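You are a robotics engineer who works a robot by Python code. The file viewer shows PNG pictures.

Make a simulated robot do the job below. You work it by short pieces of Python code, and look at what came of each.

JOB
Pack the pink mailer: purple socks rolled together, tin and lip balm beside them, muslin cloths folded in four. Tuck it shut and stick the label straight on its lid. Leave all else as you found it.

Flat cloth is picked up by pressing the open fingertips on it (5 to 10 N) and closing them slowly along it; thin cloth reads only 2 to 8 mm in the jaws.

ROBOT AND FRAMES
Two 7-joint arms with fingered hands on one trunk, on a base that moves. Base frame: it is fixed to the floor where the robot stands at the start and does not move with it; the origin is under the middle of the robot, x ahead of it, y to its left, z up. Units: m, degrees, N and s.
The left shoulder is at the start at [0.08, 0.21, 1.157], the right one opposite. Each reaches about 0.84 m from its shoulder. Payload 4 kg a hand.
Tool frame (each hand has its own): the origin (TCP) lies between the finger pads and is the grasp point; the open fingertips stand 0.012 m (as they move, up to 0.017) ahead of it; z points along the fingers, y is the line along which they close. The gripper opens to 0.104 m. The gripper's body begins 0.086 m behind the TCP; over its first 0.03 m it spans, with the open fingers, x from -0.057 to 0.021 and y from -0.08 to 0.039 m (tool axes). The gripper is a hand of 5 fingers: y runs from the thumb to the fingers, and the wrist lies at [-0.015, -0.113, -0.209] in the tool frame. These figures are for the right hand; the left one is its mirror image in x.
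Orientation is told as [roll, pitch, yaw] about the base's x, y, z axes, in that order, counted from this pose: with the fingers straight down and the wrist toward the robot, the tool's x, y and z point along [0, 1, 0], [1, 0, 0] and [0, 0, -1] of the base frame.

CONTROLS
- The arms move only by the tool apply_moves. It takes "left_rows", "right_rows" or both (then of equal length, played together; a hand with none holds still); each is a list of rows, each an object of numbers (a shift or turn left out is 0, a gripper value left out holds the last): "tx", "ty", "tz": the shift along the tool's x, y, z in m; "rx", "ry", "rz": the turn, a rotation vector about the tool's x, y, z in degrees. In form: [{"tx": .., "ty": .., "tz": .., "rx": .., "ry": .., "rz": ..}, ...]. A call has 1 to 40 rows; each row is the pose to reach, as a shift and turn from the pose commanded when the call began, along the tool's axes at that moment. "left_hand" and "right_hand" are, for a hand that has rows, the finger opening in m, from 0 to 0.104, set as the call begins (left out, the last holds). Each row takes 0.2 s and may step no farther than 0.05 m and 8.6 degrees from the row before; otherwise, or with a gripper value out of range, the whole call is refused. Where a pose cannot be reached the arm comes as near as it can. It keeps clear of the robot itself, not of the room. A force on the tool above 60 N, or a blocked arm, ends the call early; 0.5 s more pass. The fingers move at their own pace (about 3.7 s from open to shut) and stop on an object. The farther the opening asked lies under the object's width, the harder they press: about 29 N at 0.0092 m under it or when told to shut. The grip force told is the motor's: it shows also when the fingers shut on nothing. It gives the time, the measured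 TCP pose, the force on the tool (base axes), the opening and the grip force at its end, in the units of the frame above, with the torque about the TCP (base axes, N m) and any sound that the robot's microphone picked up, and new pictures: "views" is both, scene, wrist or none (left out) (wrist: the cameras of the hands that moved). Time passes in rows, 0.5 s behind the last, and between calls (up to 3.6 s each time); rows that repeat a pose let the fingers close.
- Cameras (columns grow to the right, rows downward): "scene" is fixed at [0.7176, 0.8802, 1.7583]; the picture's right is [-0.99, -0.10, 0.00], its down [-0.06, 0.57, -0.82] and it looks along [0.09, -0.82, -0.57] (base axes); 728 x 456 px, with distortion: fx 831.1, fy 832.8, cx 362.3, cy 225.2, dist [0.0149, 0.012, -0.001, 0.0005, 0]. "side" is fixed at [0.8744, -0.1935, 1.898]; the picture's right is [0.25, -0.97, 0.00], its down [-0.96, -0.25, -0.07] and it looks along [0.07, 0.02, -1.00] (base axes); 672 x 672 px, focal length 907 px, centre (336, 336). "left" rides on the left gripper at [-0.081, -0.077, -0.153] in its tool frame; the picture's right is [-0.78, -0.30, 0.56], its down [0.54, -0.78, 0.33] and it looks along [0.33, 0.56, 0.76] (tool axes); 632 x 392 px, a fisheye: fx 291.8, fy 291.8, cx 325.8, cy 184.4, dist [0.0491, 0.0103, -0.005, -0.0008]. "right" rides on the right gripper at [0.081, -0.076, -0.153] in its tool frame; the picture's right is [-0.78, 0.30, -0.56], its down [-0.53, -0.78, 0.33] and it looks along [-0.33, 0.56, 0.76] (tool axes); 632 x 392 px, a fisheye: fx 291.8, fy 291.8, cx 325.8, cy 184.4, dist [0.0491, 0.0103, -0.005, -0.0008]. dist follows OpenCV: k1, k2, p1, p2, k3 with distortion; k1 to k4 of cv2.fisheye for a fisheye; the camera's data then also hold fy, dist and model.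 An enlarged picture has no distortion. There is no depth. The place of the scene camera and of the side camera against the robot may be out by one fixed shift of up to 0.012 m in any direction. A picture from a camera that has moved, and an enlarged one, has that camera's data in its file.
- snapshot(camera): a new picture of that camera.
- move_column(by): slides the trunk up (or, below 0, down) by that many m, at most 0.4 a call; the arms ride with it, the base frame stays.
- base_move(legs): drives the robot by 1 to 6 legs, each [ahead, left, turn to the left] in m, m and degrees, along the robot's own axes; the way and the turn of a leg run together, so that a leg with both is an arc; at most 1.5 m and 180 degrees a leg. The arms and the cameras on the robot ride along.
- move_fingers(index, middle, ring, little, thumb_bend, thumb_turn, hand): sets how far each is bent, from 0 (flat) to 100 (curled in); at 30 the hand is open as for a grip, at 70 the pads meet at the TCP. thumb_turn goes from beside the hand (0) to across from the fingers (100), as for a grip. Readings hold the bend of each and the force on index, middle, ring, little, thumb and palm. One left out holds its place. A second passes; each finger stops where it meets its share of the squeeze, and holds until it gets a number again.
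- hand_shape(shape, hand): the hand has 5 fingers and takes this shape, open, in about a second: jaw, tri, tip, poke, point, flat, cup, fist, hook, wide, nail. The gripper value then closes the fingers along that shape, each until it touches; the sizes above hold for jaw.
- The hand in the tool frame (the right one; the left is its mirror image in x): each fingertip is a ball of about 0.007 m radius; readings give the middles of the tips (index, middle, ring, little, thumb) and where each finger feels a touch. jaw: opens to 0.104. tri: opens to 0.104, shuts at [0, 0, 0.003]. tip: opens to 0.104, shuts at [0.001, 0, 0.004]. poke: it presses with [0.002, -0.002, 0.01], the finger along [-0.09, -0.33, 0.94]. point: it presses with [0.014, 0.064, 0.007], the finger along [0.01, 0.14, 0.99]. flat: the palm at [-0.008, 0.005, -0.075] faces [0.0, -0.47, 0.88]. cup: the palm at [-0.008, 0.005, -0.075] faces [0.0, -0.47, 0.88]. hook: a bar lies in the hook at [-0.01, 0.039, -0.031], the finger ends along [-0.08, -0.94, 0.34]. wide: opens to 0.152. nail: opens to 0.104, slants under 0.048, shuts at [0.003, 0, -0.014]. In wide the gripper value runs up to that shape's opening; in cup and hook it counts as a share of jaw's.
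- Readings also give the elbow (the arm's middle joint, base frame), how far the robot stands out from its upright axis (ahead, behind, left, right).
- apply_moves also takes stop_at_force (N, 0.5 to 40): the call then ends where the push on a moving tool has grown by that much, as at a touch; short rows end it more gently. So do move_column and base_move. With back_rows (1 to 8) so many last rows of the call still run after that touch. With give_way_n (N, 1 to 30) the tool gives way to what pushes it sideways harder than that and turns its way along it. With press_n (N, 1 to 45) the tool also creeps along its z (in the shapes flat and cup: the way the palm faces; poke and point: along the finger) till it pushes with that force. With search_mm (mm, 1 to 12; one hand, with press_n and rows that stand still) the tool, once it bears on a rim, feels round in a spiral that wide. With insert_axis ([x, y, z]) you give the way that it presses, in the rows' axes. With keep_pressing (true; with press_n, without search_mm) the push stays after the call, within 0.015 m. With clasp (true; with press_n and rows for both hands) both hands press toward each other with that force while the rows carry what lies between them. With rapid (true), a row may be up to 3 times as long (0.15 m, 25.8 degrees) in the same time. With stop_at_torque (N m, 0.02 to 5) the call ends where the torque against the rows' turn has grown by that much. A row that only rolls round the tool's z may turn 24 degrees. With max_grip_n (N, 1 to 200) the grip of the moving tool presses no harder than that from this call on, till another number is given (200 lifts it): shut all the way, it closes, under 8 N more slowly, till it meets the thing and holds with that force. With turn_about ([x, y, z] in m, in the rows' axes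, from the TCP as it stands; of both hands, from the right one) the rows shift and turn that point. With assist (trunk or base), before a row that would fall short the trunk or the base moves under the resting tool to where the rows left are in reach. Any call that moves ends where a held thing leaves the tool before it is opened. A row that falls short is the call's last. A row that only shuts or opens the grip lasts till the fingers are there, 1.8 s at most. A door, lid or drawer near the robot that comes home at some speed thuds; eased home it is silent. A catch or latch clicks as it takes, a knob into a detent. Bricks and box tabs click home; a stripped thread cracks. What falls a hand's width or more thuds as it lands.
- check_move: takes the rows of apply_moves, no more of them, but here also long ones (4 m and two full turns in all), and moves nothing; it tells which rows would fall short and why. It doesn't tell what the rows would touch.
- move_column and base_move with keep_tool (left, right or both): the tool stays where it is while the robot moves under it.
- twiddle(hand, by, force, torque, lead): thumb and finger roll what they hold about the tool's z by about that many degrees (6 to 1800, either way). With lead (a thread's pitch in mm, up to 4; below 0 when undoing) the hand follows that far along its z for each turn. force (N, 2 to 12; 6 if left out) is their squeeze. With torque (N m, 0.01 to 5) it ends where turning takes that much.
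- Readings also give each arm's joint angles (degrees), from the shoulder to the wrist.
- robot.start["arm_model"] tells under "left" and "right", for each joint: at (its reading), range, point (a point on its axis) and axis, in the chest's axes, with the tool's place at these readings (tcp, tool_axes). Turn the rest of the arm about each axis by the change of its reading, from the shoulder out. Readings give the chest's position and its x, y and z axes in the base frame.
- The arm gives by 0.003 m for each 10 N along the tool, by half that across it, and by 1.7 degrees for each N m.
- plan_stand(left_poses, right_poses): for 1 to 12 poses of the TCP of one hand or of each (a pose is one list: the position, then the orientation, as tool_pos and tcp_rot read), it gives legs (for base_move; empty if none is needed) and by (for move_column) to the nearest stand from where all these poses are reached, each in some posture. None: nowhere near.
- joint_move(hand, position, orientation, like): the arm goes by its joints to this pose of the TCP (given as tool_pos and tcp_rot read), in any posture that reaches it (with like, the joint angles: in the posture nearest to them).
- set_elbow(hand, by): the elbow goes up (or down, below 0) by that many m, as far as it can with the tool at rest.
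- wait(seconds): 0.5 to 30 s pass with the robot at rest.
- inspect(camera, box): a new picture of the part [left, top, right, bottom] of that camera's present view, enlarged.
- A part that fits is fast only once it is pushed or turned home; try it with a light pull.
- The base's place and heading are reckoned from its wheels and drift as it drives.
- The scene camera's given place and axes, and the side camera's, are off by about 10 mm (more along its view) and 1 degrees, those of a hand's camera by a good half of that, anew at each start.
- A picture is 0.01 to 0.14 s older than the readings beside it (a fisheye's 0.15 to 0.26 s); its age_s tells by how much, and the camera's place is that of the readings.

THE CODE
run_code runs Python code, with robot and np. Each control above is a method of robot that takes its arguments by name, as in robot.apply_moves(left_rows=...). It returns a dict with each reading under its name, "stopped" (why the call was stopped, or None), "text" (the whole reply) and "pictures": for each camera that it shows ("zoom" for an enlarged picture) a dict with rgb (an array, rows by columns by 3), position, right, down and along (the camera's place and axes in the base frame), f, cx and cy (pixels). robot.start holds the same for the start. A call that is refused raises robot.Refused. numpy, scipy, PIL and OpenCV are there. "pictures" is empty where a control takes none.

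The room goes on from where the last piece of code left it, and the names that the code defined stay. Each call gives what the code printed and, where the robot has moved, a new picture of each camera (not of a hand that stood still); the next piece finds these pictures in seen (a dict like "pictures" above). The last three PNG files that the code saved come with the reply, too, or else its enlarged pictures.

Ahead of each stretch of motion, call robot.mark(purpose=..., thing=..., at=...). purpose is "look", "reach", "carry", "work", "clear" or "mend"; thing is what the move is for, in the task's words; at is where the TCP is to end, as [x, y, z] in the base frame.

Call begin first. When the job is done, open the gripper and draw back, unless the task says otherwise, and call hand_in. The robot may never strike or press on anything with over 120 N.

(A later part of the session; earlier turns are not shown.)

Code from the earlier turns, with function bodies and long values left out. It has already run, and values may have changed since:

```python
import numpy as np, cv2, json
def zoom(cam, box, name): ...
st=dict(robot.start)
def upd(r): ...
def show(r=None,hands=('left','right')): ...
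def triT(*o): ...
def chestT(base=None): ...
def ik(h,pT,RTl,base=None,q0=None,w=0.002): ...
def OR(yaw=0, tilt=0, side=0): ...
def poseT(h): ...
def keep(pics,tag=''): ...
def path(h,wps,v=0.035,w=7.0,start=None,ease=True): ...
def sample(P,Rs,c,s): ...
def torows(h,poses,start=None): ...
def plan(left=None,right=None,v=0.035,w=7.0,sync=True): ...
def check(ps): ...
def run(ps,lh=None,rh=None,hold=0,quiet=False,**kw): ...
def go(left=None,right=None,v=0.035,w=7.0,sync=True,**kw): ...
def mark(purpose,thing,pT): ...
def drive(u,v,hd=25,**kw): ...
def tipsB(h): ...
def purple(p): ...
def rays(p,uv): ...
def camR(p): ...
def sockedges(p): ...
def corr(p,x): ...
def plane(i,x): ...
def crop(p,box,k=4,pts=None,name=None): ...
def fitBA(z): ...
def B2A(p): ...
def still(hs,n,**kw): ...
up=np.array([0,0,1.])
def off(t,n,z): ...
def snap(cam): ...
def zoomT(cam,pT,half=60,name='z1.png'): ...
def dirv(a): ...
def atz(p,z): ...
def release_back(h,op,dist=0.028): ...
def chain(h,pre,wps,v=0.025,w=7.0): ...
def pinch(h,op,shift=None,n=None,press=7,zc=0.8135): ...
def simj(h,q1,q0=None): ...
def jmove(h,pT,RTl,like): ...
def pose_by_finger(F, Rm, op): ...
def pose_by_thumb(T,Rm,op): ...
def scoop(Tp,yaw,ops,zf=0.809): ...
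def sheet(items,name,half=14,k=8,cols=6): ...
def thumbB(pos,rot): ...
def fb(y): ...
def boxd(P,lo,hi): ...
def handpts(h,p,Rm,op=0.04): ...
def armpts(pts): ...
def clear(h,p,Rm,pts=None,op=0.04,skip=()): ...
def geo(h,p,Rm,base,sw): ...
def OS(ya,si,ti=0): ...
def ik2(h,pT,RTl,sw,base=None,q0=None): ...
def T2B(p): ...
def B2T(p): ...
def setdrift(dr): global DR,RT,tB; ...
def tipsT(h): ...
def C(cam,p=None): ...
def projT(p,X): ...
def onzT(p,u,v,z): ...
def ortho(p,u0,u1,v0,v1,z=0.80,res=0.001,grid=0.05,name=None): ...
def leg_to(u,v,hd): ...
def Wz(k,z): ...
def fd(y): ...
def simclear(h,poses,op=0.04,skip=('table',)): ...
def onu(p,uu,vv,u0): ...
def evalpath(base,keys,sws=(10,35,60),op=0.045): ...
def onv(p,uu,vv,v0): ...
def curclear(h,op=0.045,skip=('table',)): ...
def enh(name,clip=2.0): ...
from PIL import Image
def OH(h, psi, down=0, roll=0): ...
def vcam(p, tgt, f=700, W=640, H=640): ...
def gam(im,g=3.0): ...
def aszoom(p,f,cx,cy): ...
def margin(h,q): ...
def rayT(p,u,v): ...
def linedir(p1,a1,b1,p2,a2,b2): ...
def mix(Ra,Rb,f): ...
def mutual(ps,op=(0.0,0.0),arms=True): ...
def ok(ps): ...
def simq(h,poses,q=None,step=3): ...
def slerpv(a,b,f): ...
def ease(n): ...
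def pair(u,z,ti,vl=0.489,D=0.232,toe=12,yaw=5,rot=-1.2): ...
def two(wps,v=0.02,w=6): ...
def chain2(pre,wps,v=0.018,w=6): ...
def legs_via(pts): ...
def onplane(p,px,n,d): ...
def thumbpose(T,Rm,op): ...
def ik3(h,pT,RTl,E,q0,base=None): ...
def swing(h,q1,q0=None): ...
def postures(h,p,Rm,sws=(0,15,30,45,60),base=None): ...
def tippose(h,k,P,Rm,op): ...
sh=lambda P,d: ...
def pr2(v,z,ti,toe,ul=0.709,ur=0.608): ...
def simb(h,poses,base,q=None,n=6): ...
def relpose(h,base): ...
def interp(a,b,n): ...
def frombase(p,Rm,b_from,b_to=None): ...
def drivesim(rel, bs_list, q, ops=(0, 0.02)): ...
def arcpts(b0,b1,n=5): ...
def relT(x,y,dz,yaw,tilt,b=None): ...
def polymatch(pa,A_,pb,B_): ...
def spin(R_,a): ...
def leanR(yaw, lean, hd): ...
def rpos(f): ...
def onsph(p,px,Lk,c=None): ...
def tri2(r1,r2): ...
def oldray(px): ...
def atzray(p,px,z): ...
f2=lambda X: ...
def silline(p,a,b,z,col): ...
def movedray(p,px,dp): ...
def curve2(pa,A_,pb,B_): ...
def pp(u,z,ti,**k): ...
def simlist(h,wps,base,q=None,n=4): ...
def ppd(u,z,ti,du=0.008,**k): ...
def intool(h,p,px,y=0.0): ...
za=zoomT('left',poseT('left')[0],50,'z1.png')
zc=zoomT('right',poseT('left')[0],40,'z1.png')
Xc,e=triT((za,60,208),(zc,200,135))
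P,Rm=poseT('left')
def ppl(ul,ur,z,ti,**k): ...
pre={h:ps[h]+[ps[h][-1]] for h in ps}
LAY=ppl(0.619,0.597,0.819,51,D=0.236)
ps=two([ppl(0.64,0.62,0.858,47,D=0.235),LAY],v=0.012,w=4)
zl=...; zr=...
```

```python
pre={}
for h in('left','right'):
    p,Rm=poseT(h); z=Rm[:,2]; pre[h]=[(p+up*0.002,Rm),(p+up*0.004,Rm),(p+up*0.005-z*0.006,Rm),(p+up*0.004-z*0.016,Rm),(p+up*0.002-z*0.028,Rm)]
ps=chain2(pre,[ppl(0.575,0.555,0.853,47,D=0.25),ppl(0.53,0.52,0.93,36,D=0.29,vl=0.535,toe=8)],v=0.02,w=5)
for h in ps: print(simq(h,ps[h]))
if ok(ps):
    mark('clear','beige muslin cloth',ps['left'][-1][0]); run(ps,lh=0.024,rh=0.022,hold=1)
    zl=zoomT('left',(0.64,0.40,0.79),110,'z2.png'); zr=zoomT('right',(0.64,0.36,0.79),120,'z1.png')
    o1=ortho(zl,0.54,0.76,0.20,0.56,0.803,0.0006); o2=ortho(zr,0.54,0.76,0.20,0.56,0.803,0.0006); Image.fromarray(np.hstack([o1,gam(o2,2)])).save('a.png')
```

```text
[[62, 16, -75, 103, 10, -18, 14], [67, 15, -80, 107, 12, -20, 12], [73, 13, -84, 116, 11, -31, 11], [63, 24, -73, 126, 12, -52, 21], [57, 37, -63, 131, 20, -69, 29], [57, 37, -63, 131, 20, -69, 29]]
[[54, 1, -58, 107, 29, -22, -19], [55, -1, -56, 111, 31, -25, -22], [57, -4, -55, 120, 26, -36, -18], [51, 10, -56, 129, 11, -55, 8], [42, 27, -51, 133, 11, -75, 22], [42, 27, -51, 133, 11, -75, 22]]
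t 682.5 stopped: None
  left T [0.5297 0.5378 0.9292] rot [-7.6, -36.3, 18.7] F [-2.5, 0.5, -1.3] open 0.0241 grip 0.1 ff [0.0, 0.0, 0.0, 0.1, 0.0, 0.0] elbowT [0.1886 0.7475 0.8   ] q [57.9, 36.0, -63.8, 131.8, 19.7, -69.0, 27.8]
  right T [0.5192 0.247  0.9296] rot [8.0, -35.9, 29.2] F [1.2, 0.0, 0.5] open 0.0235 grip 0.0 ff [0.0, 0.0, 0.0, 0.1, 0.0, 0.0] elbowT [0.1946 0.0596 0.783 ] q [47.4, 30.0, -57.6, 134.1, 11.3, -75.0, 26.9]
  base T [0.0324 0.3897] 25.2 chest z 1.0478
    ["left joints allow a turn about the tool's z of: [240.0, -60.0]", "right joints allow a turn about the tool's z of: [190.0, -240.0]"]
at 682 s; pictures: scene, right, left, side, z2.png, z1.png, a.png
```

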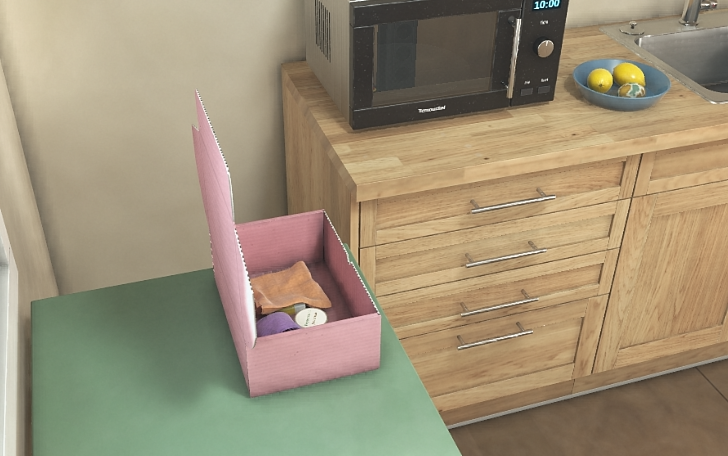

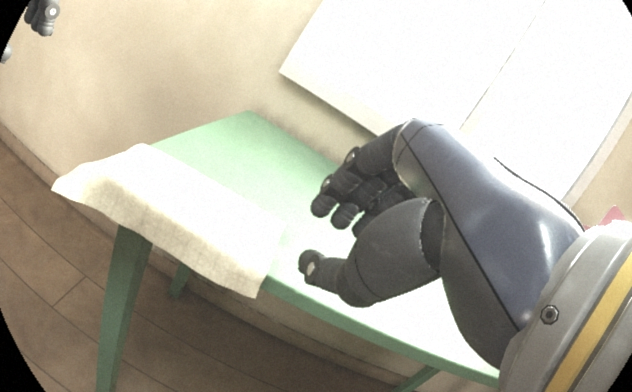

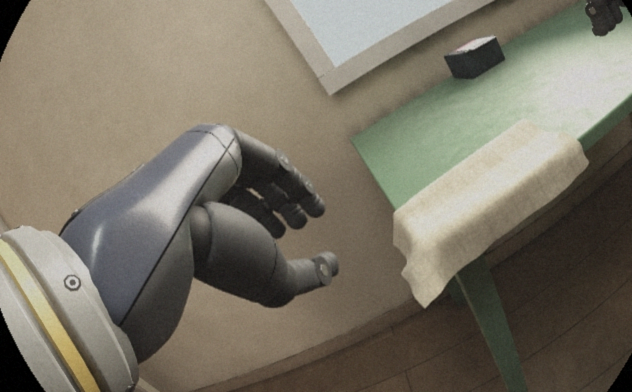

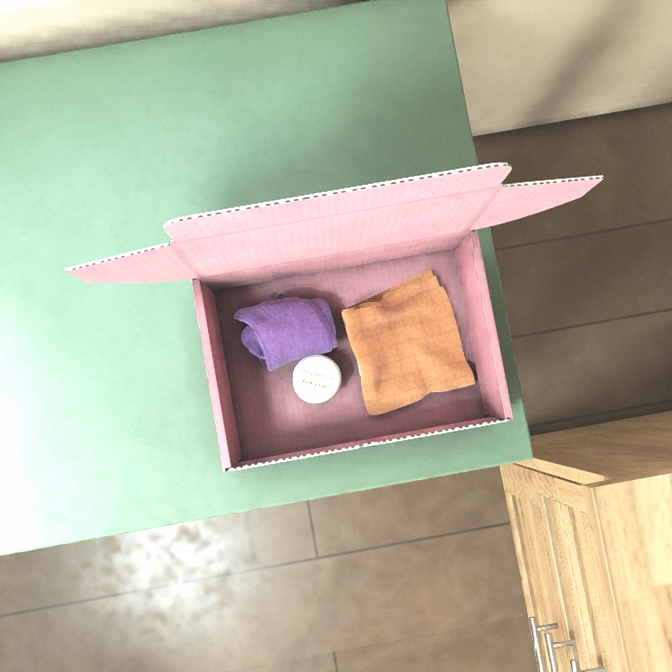

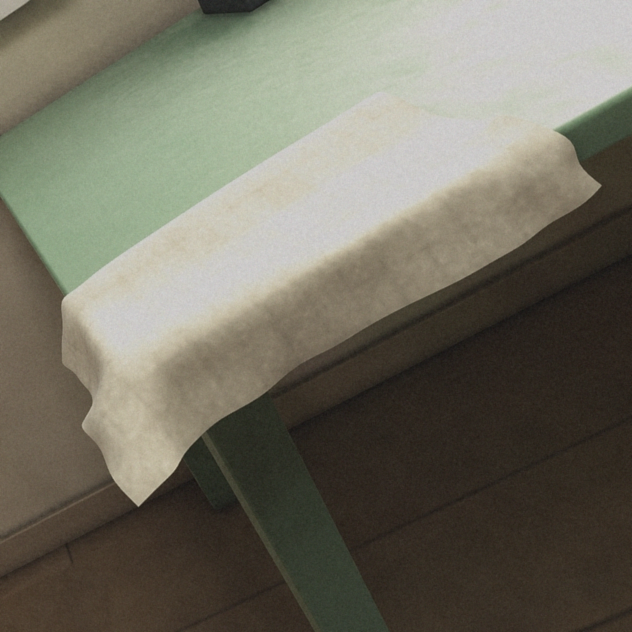

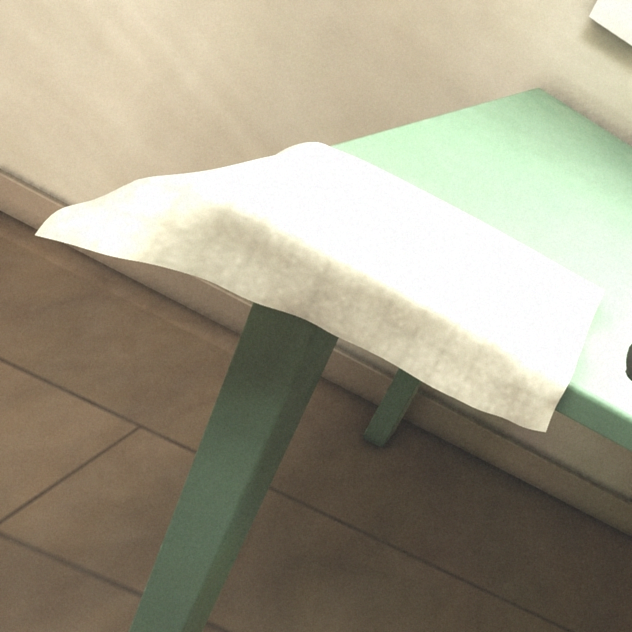

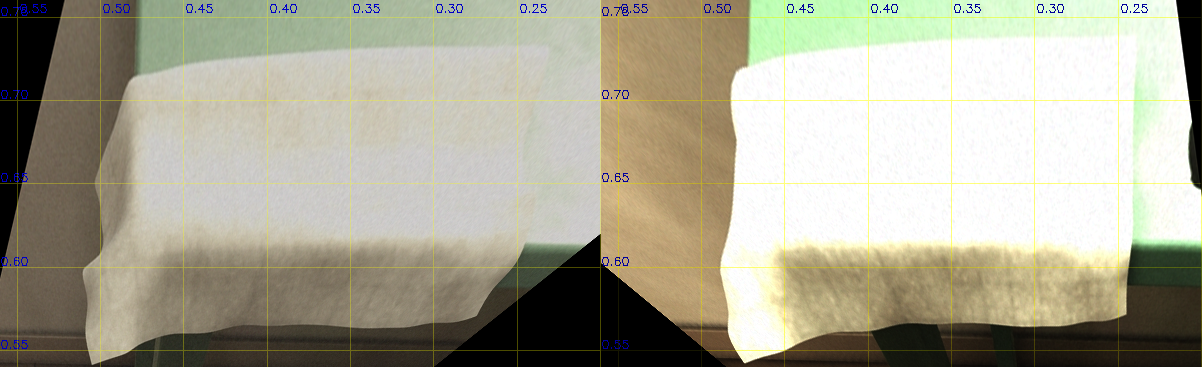

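```python
for nm,a,b in [('left corner',(138,506),(35,234)),('right corner',(601,185),(546,432)),('fold right',(383,92),(603,292)),('fold left',(66,297),(315,143)),('right side at edge',(556,130),(567,388))]:
    print(nm,triT((zl,*a),(zr,*b)))
c,A=chestT(); B0=(c[0],c[1],0,c[2]); BM=(0.29,0.76,-45,c[2]); BE=(0.660,1.074,-90,c[2])
rel={h:frombase(*poseT(h),B0,BM) for h in('left','right')}; qq={h:st[h+'_joint angles'] for h in rel}
drivesim(rel,arcpts(B0,BM,4),qq,(0.024,0.024))
rel={h:frombase(*poseT(h),B0,BE) for h in('left','right')}
drivesim(rel,arcpts(BM,BE,4),qq,(0.024,0.024))
```

```text
left corner (array([0.5754, 0.5076, 0.7644]), [0.0007, 0.0007])
right corner (array([0.6069, 0.237 , 0.7674]), [0.0005, 0.0005])
fold right (array([0.713 , 0.2425, 0.8132]), [0.0013, 0.0013])
fold left (array([0.7142, 0.4789, 0.8023]), [0.0003, 0.0003])
right side at edge (array([0.6171, 0.2404, 0.7982]), [0.0011, 0.0011])
[0.04 0.39 0.   1.05] [([0.53, 0.54, 0.93], (0.147, 'table', 4)), ([0.52, 0.25, 0.93], (0.138, 'table', 4))]
[  0.07   0.5  -11.25   1.05] [([0.58, 0.55, 0.93], (0.135, 'table', 4)), ([0.52, 0.27, 0.93], (0.138, 'table', 4))]
[  0.13   0.6  -22.5    1.05] [([0.64, 0.55, 0.93], (0.135, 'table', 4)), ([0.52, 0.28, 0.93], (0.137, 'table', 4))]
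[  0.2    0.69 -33.75   1.05] [([0.7, 0.54, 0.93], (0.13, 'table', 4)), ([0.53, 0.3, 0.93], (0.133, 'table', 4))]
[  0.29   0.76 -45.     1.05] [([0.75, 0.52, 0.93], (0.12, 'table', 4)), ([0.53, 0.32, 0.93], (0.127, 'table', 4))]
[  0.29   0.76 -45.     1.05] [([0.75, 0.52, 0.93], (0.12, 'table', 4)), ([0.53, 0.32, 0.93], (0.127, 'table', 4))]
[  0.36   0.86 -56.25   1.05] [([0.76, 0.54, 0.93], (0.131, 'table', 4)), ([0.51, 0.39, 0.93], (0.139, 'table', 4))]
[  0.44   0.95 -67.5    1.05] [([0.77, 0.56, 0.93], (0.143, 'table', 4)), ([0.5, 0.45, 0.93], (0.144, 'table', 4))]
[  0.55   1.02 -78.75   1.05] [([0.79, 0.57, 0.93], (0.151, 'table', 1)), ([0.5, 0.52, 0.93], (0.154, 'table', 4))]
[  0.66   1.07 -90.     1.05] [([0.81, 0.58, 0.93], (0.121, 'wall', 43)), ([0.52, 0.59, 0.93], (0.177, 'table', 0))]
at 682 s; pictures: none, as the robot has not moved
```

```python
mark('reach','end of the beige muslin cloth',(0.70,0.50,0.79))
r=upd(robot.base_move(legs=legs_via([(BM[0],BM[1],25+BM[2]),(BE[0],BE[1],25+BE[2])]))); show(r)
zl=zoomT('left',(0.65,0.49,0.785),70,'z2.png'); zr=zoomT('right',(0.65,0.49,0.785),75,'z1.png'); enh('z2.png'); Image.fromarray(gam(zr['rgb'],2)).save('z1.png')
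```

```text
t 687.9 stopped: None
  left T [0.8196 0.5644 0.9284] rot [-7.5, -36.2, -71.2] F [0.0, 3.4, -1.8] open 0.0241 grip 0.0 ff [0.0, 0.0, 0.1, 0.0, 0.1, 0.1] elbowT [1.0302 0.9067 0.8   ] q [57.8, 35.9, -63.9, 131.7, 19.6, -68.9, 27.8]
  right T [0.5293 0.5738 0.9293] rot [8.1, -35.8, -60.8] F [2.2, -1.1, 0.3] open 0.0235 grip 0.0 ff [0.0, 0.0, 0.0, 0.1, 0.0, 0.0] elbowT [0.3419 0.8975 0.783 ] q [47.3, 30.1, -57.5, 133.9, 11.2, -75.0, 27.0]
  base T [0.668  1.0601] -65.1 chest z 1.0477
at 688 s; pictures: scene, right, left, side, z2.png, z1.png
```

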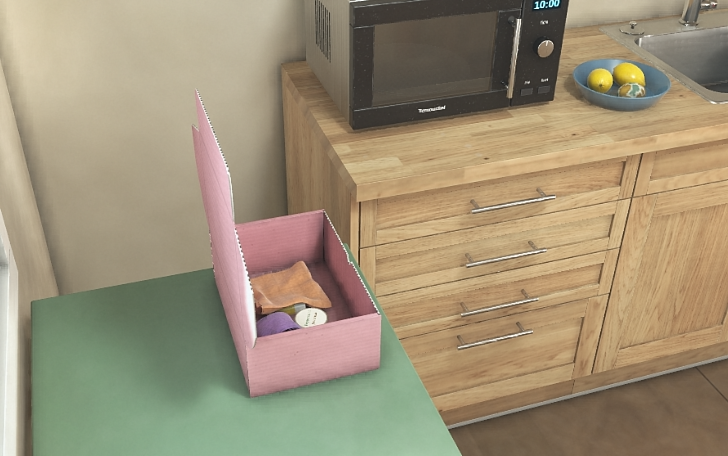

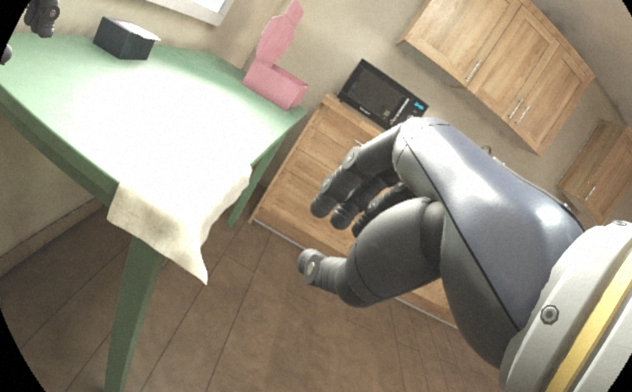

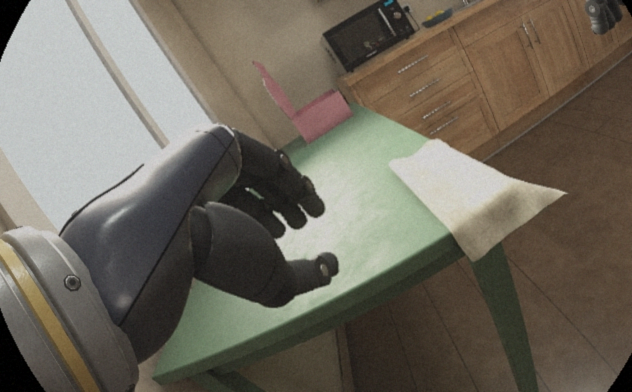

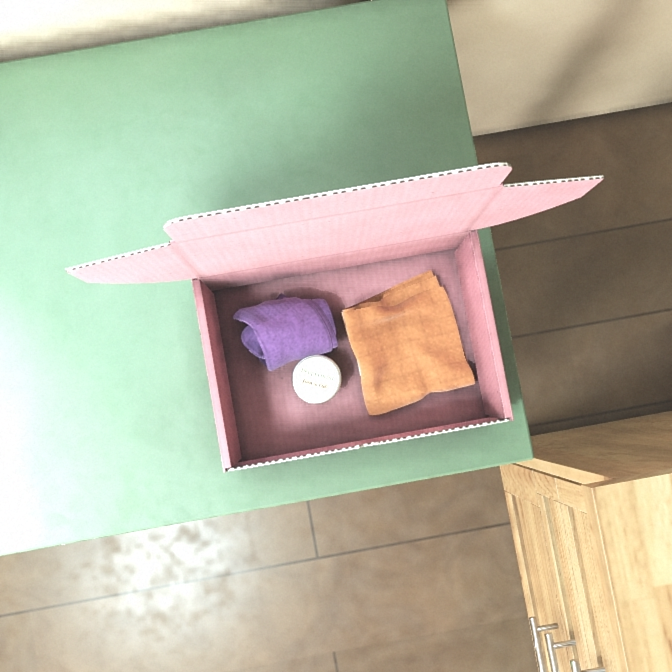

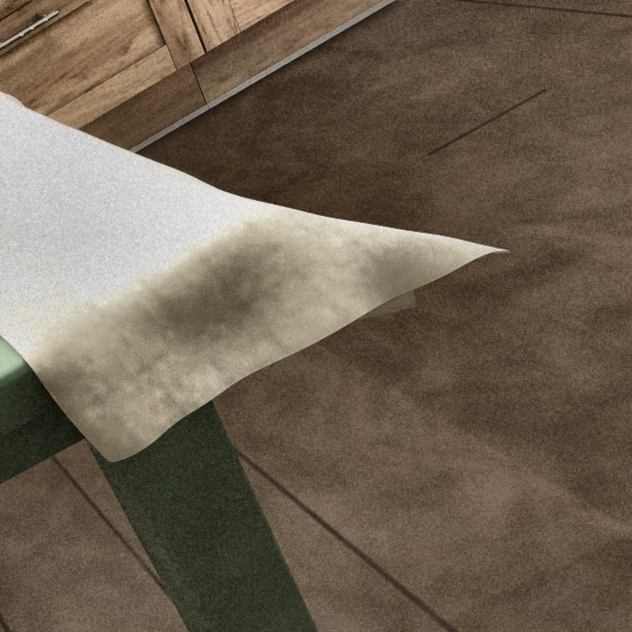

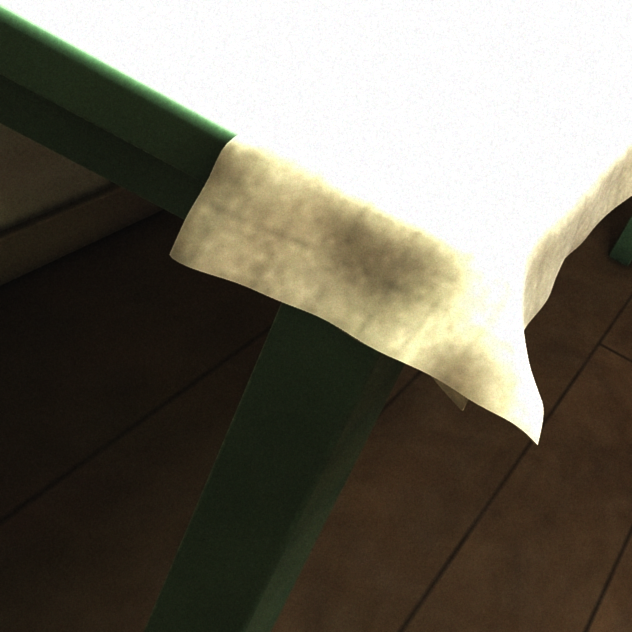

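```python
KP={}
for nm,a,b in [('top corner',(510,251),(538,445)),('bottom corner',(416,306),(464,410)),('fold corner',(110,461),(170,256)),('edge at cloth',(25,360),(232,137))]:
    KP[nm]=triT((zl,*a),(zr,*b))[0]; print(nm,triT((zl,*a),(zr,*b)))
curve2(zl,[(150,446),(200,407),(250,374),(310,343),(370,313),(440,280)],zr,[(170,256),(200,272),(280,303),(330,322),(380,352),(432,375),(490,410),(538,445)])
pl=snap('left'); pr=snap('right')
print('table end',onzT(zr,0,12,0.8),onzT(zr,230,137,0.8),onzT(zl,0,372,0.8),onzT(pl,153,375,0.8),onzT(pl,300,303,0.8))
print('front edge',onzT(pl,358,105,0.8),onzT(pl,432,139,0.8),onzT(pr,306,110,0.8),onzT(pr,254,164,0.8))
zf=zoomT('left',(0.66,0.26,0.80),40,'z2.png'); enh('z2.png'); zg=zoomT('right',(0.61,0.33,0.79),60,'z1.png'); Image.fromarray(gam(zg['rgb'],2)).save('z1.png')
```

```text
top corner (array([0.5745, 0.4975, 0.7594]), [0.0007, 0.0007])
bottom corner (array([0.6045, 0.4931, 0.7534]), [0.0009, 0.0009])
fold corner (array([0.7174, 0.4905, 0.7546]), [0.0002, 0.0002])
edge at cloth (array([0.7229, 0.4713, 0.796 ]), [0.0002, 0.0002])
(150, 446) [[0.704, 0.495, 0.758]]
(200, 407) [[0.687, 0.505, 0.772], [0.608, 0.301, 0.555]]
(250, 374) [[0.67, 0.509, 0.778], [0.619, 0.399, 0.662]]
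(310, 343) [[0.664, 0.535, 0.804], [0.605, 0.429, 0.693]]
(370, 313) [[0.66, 0.556, 0.826], [0.595, 0.457, 0.72]]
(440, 280) [[0.583, 0.479, 0.742]]
table end [0.8005 0.475  0.8   ] [0.7206 0.4762 0.8   ] [0.7335 0.4754 0.8   ] [1.2234 0.4652 0.8   ] [0.922  0.4526 0.8   ]
front edge [ 0.6254 -0.5297  0.8   ] [0.6268 0.2303 0.8   ] [ 0.6098 -0.7411  0.8   ] [0.6152 0.2157 0.8   ]
at 688 s; pictures: z2.png, z1.png
```

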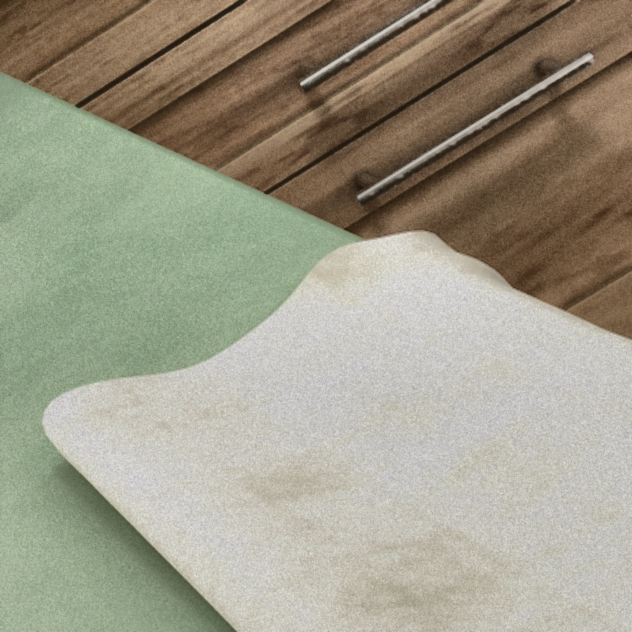

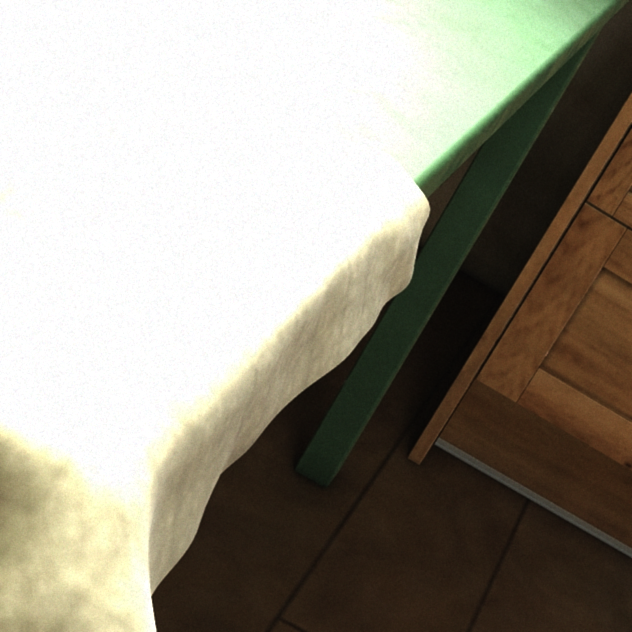

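```python
UL,UR=0.705,0.611; TI=60; TOE=33
RLs,RRs=OR(-90,TI,-TOE),OR(-90,TI,TOE)
def sc(v,z,op,dv=0.0,dz=0.0): return thumbpose((UL,v,z),RLs,op),thumbpose((UR,v+dv,z+dz),RRs,op)
def fing(P,h,op):
    X,rr=handpts(h,P[0],P[1],op); return X[:4,2].min().round(3),X[:4,1].min().round(3)
S=[sc(0.53,0.745,0.08),sc(0.478,0.742,0.08),sc(0.478,0.76,0.07),sc(0.489,0.775,0.05),sc(0.489,0.795,0.025)]
for s,op in zip(S,(0.08,0.08,0.07,0.05,0.025)): print(s[0][0].round(3),s[1][0].round(3),fing(s[0],'left',op))
c,A=chestT(); b=(c[0],c[1],-90,c[2])
W=S+[pr2(0.44,0.89,22,29,UL,UR)]
for i,h in enumerate(('left','right')):
    print(h,simlist(h,[w[i] for w in W],b))
    qt=postures(h,*poseT(h),sws=(10,)); qt=[q for q in qt if q[0][5]<0][0]; print('  tucked',qt[0].round(0),qt[2][3].round(3),simlist(h,[w[i] for w in W],b,qt[0]))
ps=two(W,v=0.03); print(min(mutual(ps,(0.08,0.08))),ok(ps))
```

```text
[0.707 0.508 0.788] [0.609 0.508 0.788] (np.float64(0.821), np.float64(0.471))
[0.707 0.456 0.785] [0.609 0.456 0.785] (np.float64(0.818), np.float64(0.419))
[0.707 0.459 0.798] [0.609 0.459 0.798] (np.float64(0.827), np.float64(0.424))
[0.707 0.475 0.805] [0.609 0.475 0.805] (np.float64(0.825), np.float64(0.445))
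[0.707 0.481 0.814] [0.609 0.481 0.814] (np.float64(0.823), np.float64(0.458))
left [[87, -18, -78, 92, 93, -37, -92], [105, -26, -90, 85, 87, -39, -95], [105, -27, -90, 87, 83, -39, -91], [105, -26, -90, 89, 82, -42, -88], [104, -25, -90, 91, 80, -42, -85], [105, -64, -95, 105, -12, -49, -32]]
  tucked [ 32.  22. -33. 131.  16. -75.  10.] [0.938 0.905 0.763] [[30, -1, -38, 92, 119, -20, -102], [22, 10, -35, 81, 135, -17, -112], [25, 11, -39, 84, 130, -15, -106], [29, 8, -42, 88, 122, -15, -99], [32, 7, -45, 91, 115, -14, -93], [2, 38, -15, 95, 19, -66, 23]]
right [[57, -3, -60, 92, 111, -25, -95], [38, 12, -51, 82, 140, -18, -113], [41, 13, -55, 85, 136, -15, -108], [50, 10, -62, 89, 128, -15, -101], [55, 10, -68, 92, 123, -14, -96], [24, 122, -140, 95, 162, 21, 6]]
  tucked [ 28.  21. -35. 133.  10. -77.  14.] [0.404 0.905 0.763] [[30, -2, -35, 92, 114, -24, -97], [24, 10, -34, 82, 128, -20, -105], [27, 10, -36, 85, 123, -18, -99], [30, 7, -38, 89, 116, -19, -93], [31, 6, -39, 92, 110, -19, -87], [7, 38, -18, 95, 23, -66, 23]]
(0.047, 14, 14) True
at 688 s; pictures: scene, side
```

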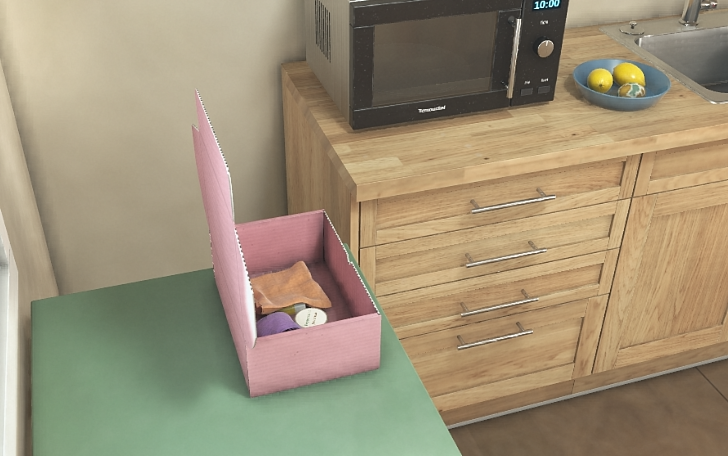

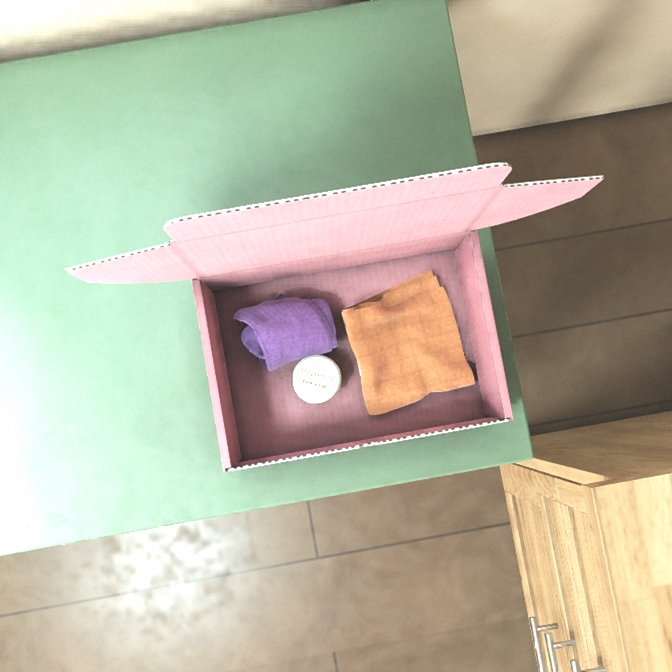

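```python
mark('reach','end of the beige muslin cloth',S[1][0][0])
upd(robot.set_elbow(hand='left',by=-0.045)); r=upd(robot.set_elbow(hand='right',by=-0.028)); show(r)
ps=two([sc(0.545,0.765,0.08),sc(0.52,0.741,0.08),sc(0.477,0.739,0.08)],v=0.014,w=4); print(len(ps['left']),min(mutual(ps,(0.08,0.08))))
for h in ps: print(simq(h,ps[h]))
if ok(ps):
    run(ps,lh=0.08,rh=0.08,hold=1,max_grip_n=12)
    print(tipsT('left').round(3),tipsT('right').round(3))
    zl=zoomT('left',(0.655,0.49,0.77),100,'z2.png'); zr=zoomT('right',(0.655,0.49,0.77),100,'z1.png'); enh('z2.png'); enh('z1.png')
```

```text
t 690.6 stopped: None
  left T [0.8201 0.5652 0.9287] rot [-7.6, -36.3, -71.2] F [-0.2, 2.4, -1.2] open 0.0241 grip 0.0 ff [0.0, 0.0, 0.0, 0.0, 0.1, 0.0] elbowT [0.9179 0.9053 0.76  ] q [23.0, 20.0, -22.6, 131.8, 16.4, -75.8, 5.6]
  right T [0.5305 0.5749 0.9293] rot [8.0, -35.7, -60.6] F [2.3, -0.4, 0.3] open 0.0235 grip 0.0 ff [0.0, 0.1, 0.0, 0.0, 0.1, 0.1] elbowT [0.4187 0.9057 0.759 ] q [20.7, 19.8, -26.8, 134.0, 8.6, -77.8, 11.7]
  base T [0.668  1.0601] -65.1 chest z 1.0476
19 (0.067, 0, 0)
[[23, 18, -23, 131, 16, -72, 5], [22, 6, -25, 127, 19, -52, -2], [22, -2, -25, 119, 31, -35, -15], [19, -4, -24, 109, 58, -21, -43], [19, -3, -28, 97, 109, -19, -92], [18, 3, -28, 88, 125, -19, -106], [14, 10, -26, 81, 132, -18, -111], [14, 10, -26, 81, 132, -18, -111]]
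[[21, 17, -27, 133, 9, -74, 10], [23, 5, -27, 128, 15, -53, 1], [23, -3, -26, 120, 30, -35, -15], [21, -5, -23, 110, 62, -24, -46], [22, -4, -26, 98, 106, -23, -88], [21, 3, -27, 88, 119, -23, -100], [18, 10, -26, 81, 126, -21, -104], [18, 10, -26, 81, 126, -21, -104]]
t 695.0 stopped: None
  left T [0.7071 0.4548 0.7819] rot [-32.7, -60.2, -65.0] F [-0.6, 4.3, -0.6] open 0.0809 grip 0.0 ff [0.0, 0.1, 0.0, 0.0, 0.0, 0.1] elbowT [0.8926 0.9526 0.749 ] q [13.4, 9.6, -24.8, 81.1, 130.9, -18.7, -109.7]
  right T [0.6085 0.454  0.7828] rot [33.1, -60.1, -65.1] F [-0.1, -0.3, 1.7] open 0.0785 grip 0.1 ff [0.1, 0.1, 0.0, 0.0, 0.0, 0.0] elbowT [0.4407 0.955  0.749 ] q [16.4, 9.3, -24.5, 81.5, 125.4, -21.3, -103.8]
  base T [0.6681 1.0602] -65.1 chest z 1.0476
    ["left joints allow a turn about the tool's z of: [330.0, -10.0]", "right joints allow a turn about the tool's z of: [20.0, -330.0]"]
[[0.7   0.431 0.823]
 [0.714 0.423 0.818]
 [0.731 0.416 0.816]
 [0.751 0.422 0.816]
 [0.705 0.476 0.739]] [[0.616 0.431 0.823]
 [0.601 0.423 0.819]
 [0.585 0.417 0.817]
 [0.566 0.422 0.817]
 [0.61  0.475 0.74 ]]
at 695 s; pictures: scene, right, left, side, z2.png, z1.png
```

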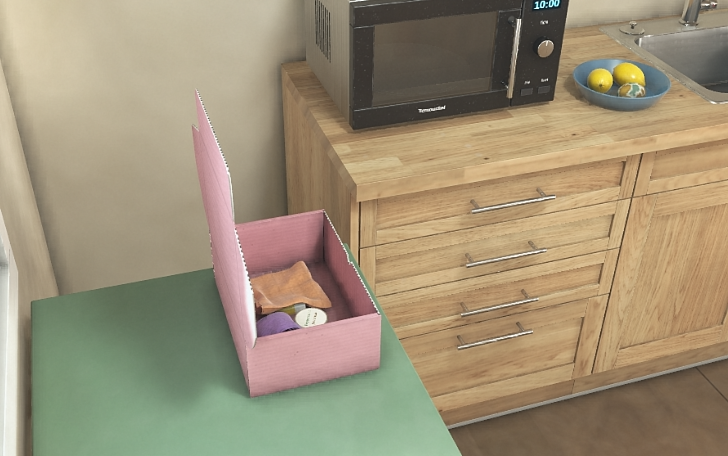

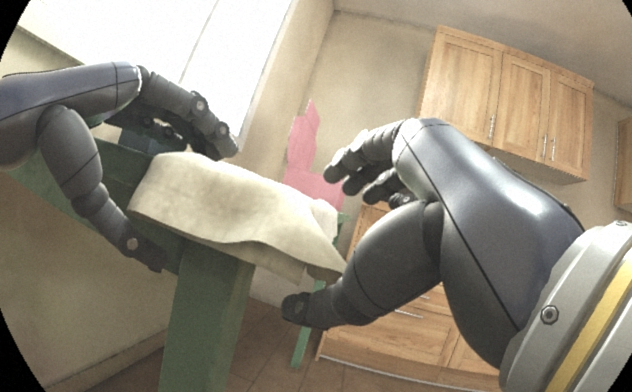

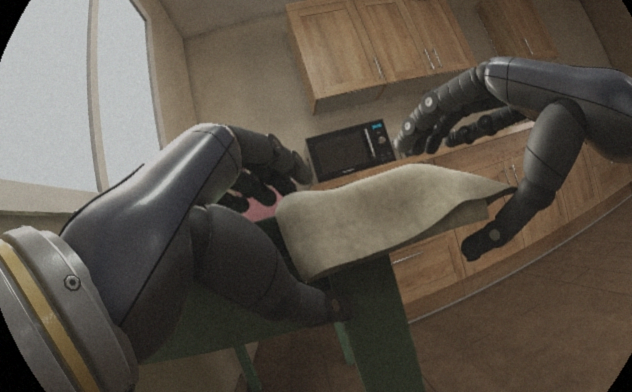

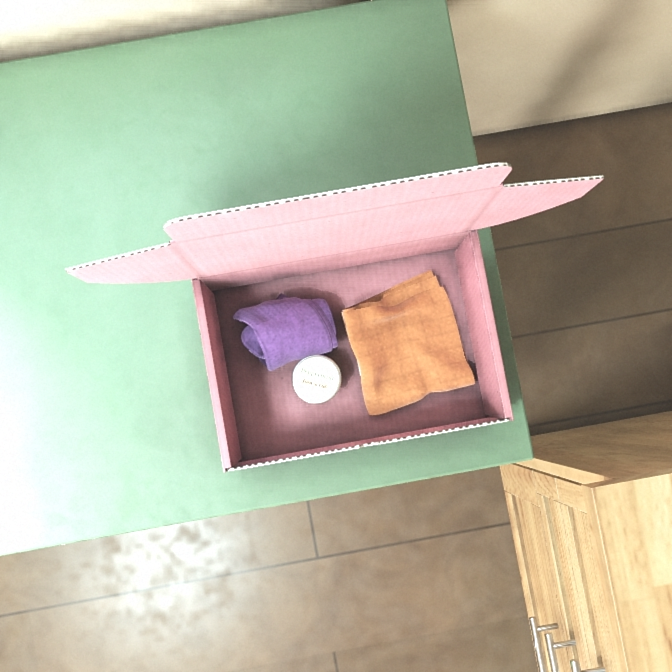

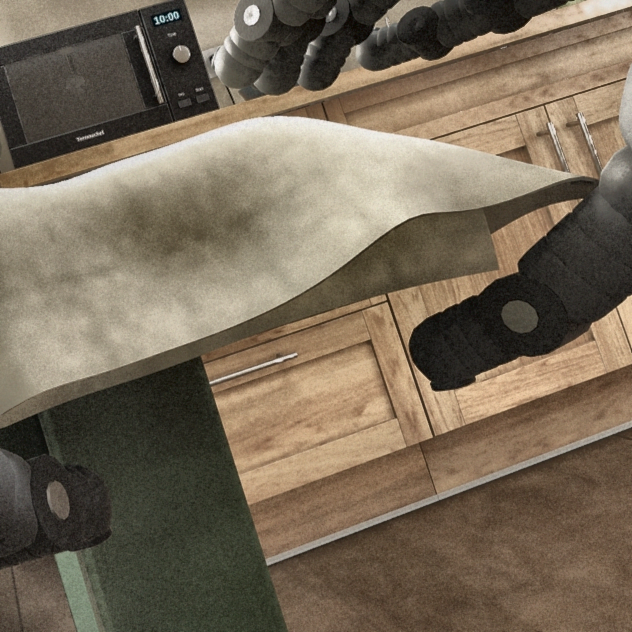

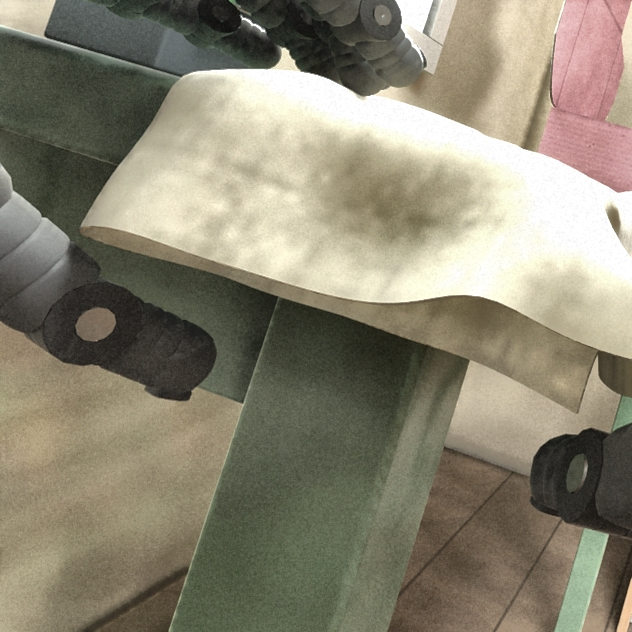

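```python
tp=[(0.4755,0.744),(0.4755,0.751),(0.4765,0.757),(0.4805,0.762),(0.4855,0.767),(0.4895,0.774),(0.4905,0.782),(0.4905,0.788),(0.4905,0.793),(0.4905,0.796),(0.4905,0.797)]
urs=[0.613,0.616,0.617,0.617,0.617,0.617,0.616,0.615,0.615,0.614,0.614]
ps={'left':[],'right':[]}
for i,((v,z),ur) in enumerate(zip(tp,urs)):
    op=max(0.024,0.08-0.028*(0.2*(i+1)+0.12))
    ps['left'].append(thumbpose((0.703,v,z),RLs,op)); ps['right'].append(thumbpose((ur,v,z),RRs,op))
if ok(ps):
    run(ps,lh=0.024,rh=0.024,hold=1)
    print(tipsT('left').round(3),tipsT('right').round(3))
    zl=zoomT('left',(0.655,0.49,0.80),100,'z2.png'); zr=zoomT('right',(0.655,0.49,0.80),100,'z1.png'); enh('z2.png'); enh('z1.png')
```

```text
t 697.1 stopped: stopped in row 9 (left hand): the held thing left the tool; the commanded pose is now the measured one
  left T [0.7041 0.4818 0.812 ] rot [-33.7, -59.9, -64.2] F [-0.7, 4.1, -1.4] open 0.0239 grip 0.0 ff [0.0, 0.0, 0.1, 0.0, 0.0, 0.1] elbowT [0.8898 0.9749 0.747 ] q [18.3, 5.1, -29.5, 91.4, 112.7, -15.5, -91.6]
  right T [0.6134 0.482  0.8115] rot [33.1, -60.1, -65.1] F [0.0, -2.6, 0.7] open 0.0244 grip 0.0 ff [0.1, 0.0, 0.0, 0.0, 0.1, 0.0] elbowT [0.4464 0.9788 0.747 ] q [19.7, 4.5, -27.4, 91.8, 109.2, -18.9, -88.4]
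  base T [0.668  1.0601] -65.1 chest z 1.0476
   off target left 0.0037 0.4
   off target right 0.0043 0.2
    ["left joints allow a turn about the tool's z of: [330.0, -320.0]", "right joints allow a turn about the tool's z of: [10.0, -330.0]", 'stopped in row 9 (left hand): the held thing left the tool; the commanded pose is now the measured one']
[[0.697 0.472 0.829]
 [0.712 0.464 0.823]
 [0.727 0.459 0.822]
 [0.747 0.459 0.825]
 [0.702 0.49  0.794]] [[0.62  0.472 0.828]
 [0.607 0.464 0.823]
 [0.59  0.459 0.821]
 [0.572 0.461 0.824]
 [0.615 0.49  0.793]]
at 697 s; pictures: scene, right, left, side, z2.png, z1.png
```

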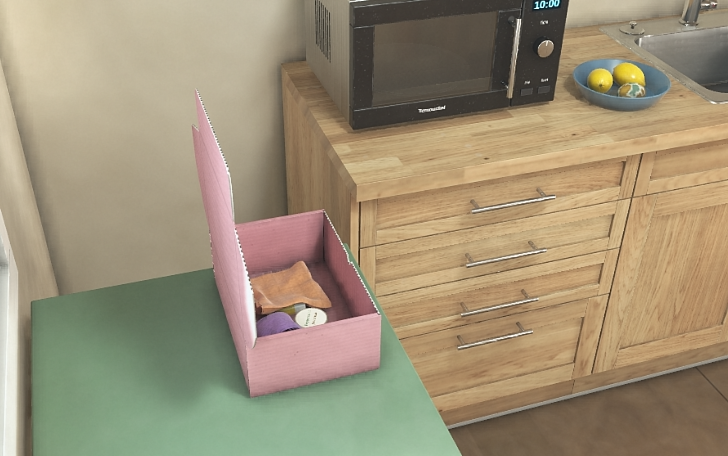

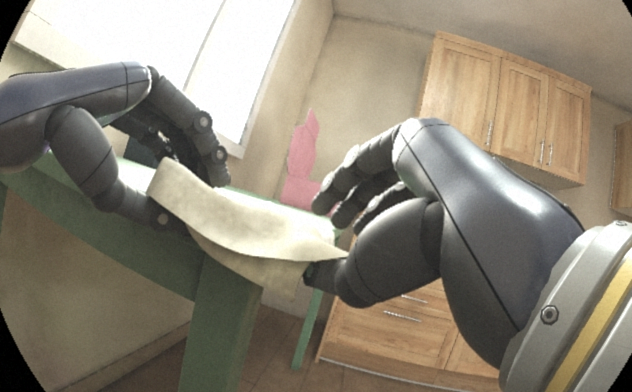

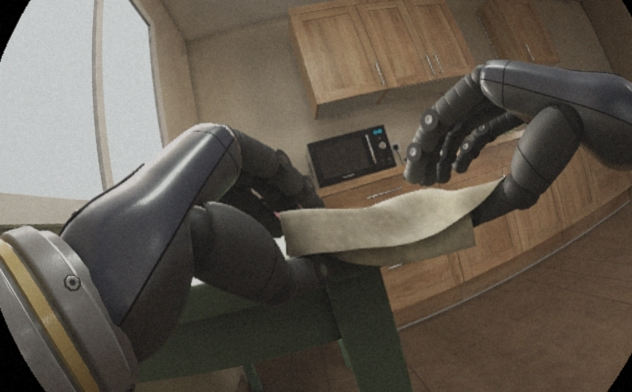

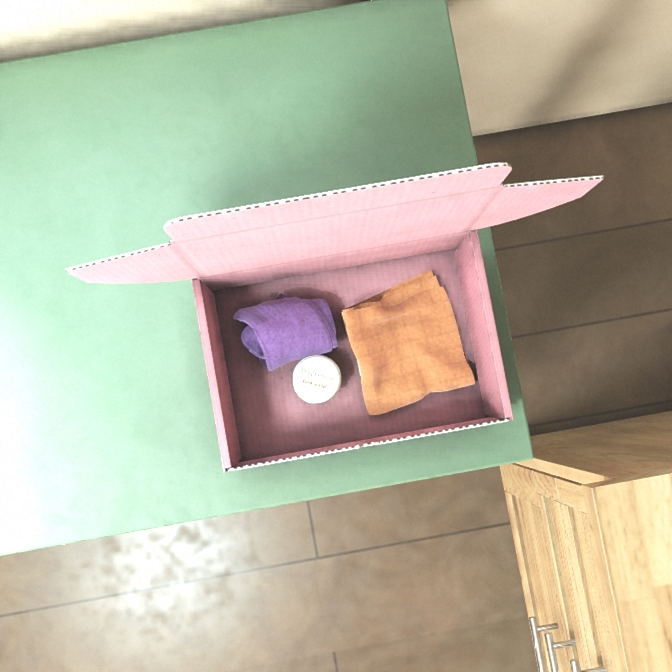

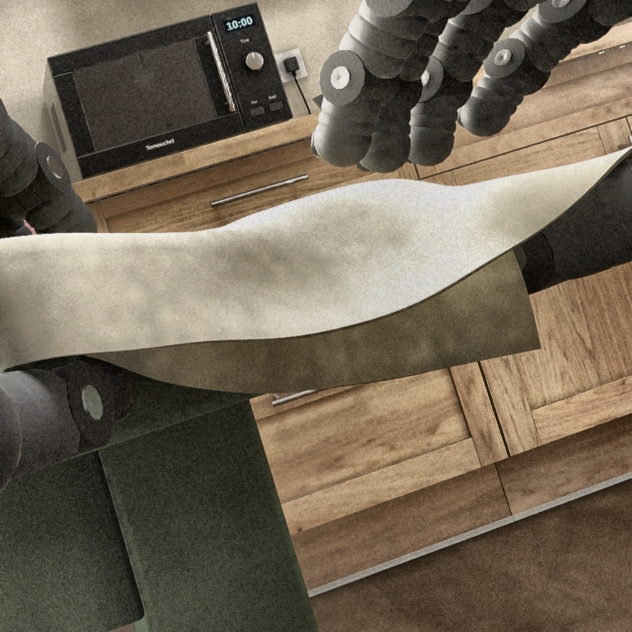

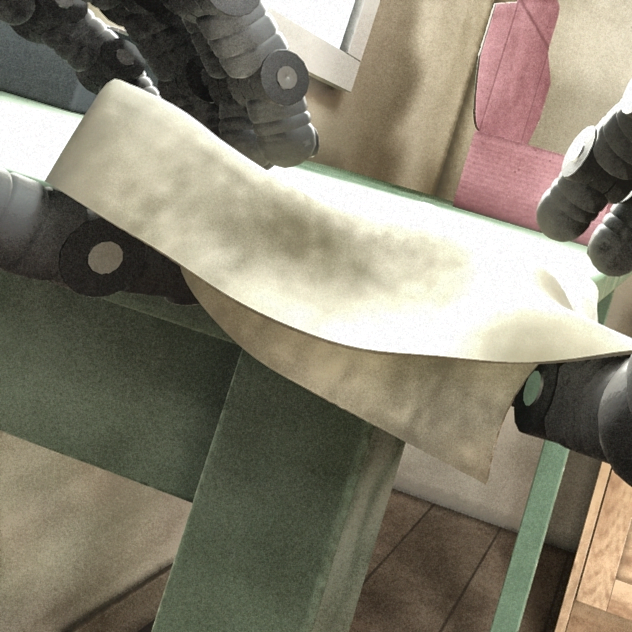

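```python
for nm,a,b in [('bottom corner',(540,348),(487,483)),('crossing',(515,250),(535,365))]:
    X,e=triT((zl,*a),(zr,*b)); P,Rm=poseT('right'); print(nm,X.round(4),e,((X-P)@Rm).round(4))
z1=zoomT('left',(0.61,0.49,0.795),45,'z1.png'); enh('z1.png',3); z2=zoomT('right',(0.61,0.49,0.795),50,'z2.png'); enh('z2.png',3); z3=zoomT('left',(0.705,0.49,0.80),55,'z3.png'); enh('z3.png',3)
print(projT(z1,tipsT('right')[[0,1,4]]).round(0),projT(z2,tipsT('right')[[0,1,4]]).round(0))
```

```text
bottom corner [0.6109 0.5118 0.7752] [0.0003, 0.0003] [ 0.0021 -0.0463 -0.0079]
crossing [0.6087 0.5102 0.7979] [0.0013, 0.0013] [ 0.0056 -0.0259 -0.0175]
[[ 57.  72.]
 [132.  87.]
 [256. 330.]] [[345. -26.]
 [447.  46.]
 [275. 306.]]
at 697 s; pictures: z1.png, z2.png, z3.png
```

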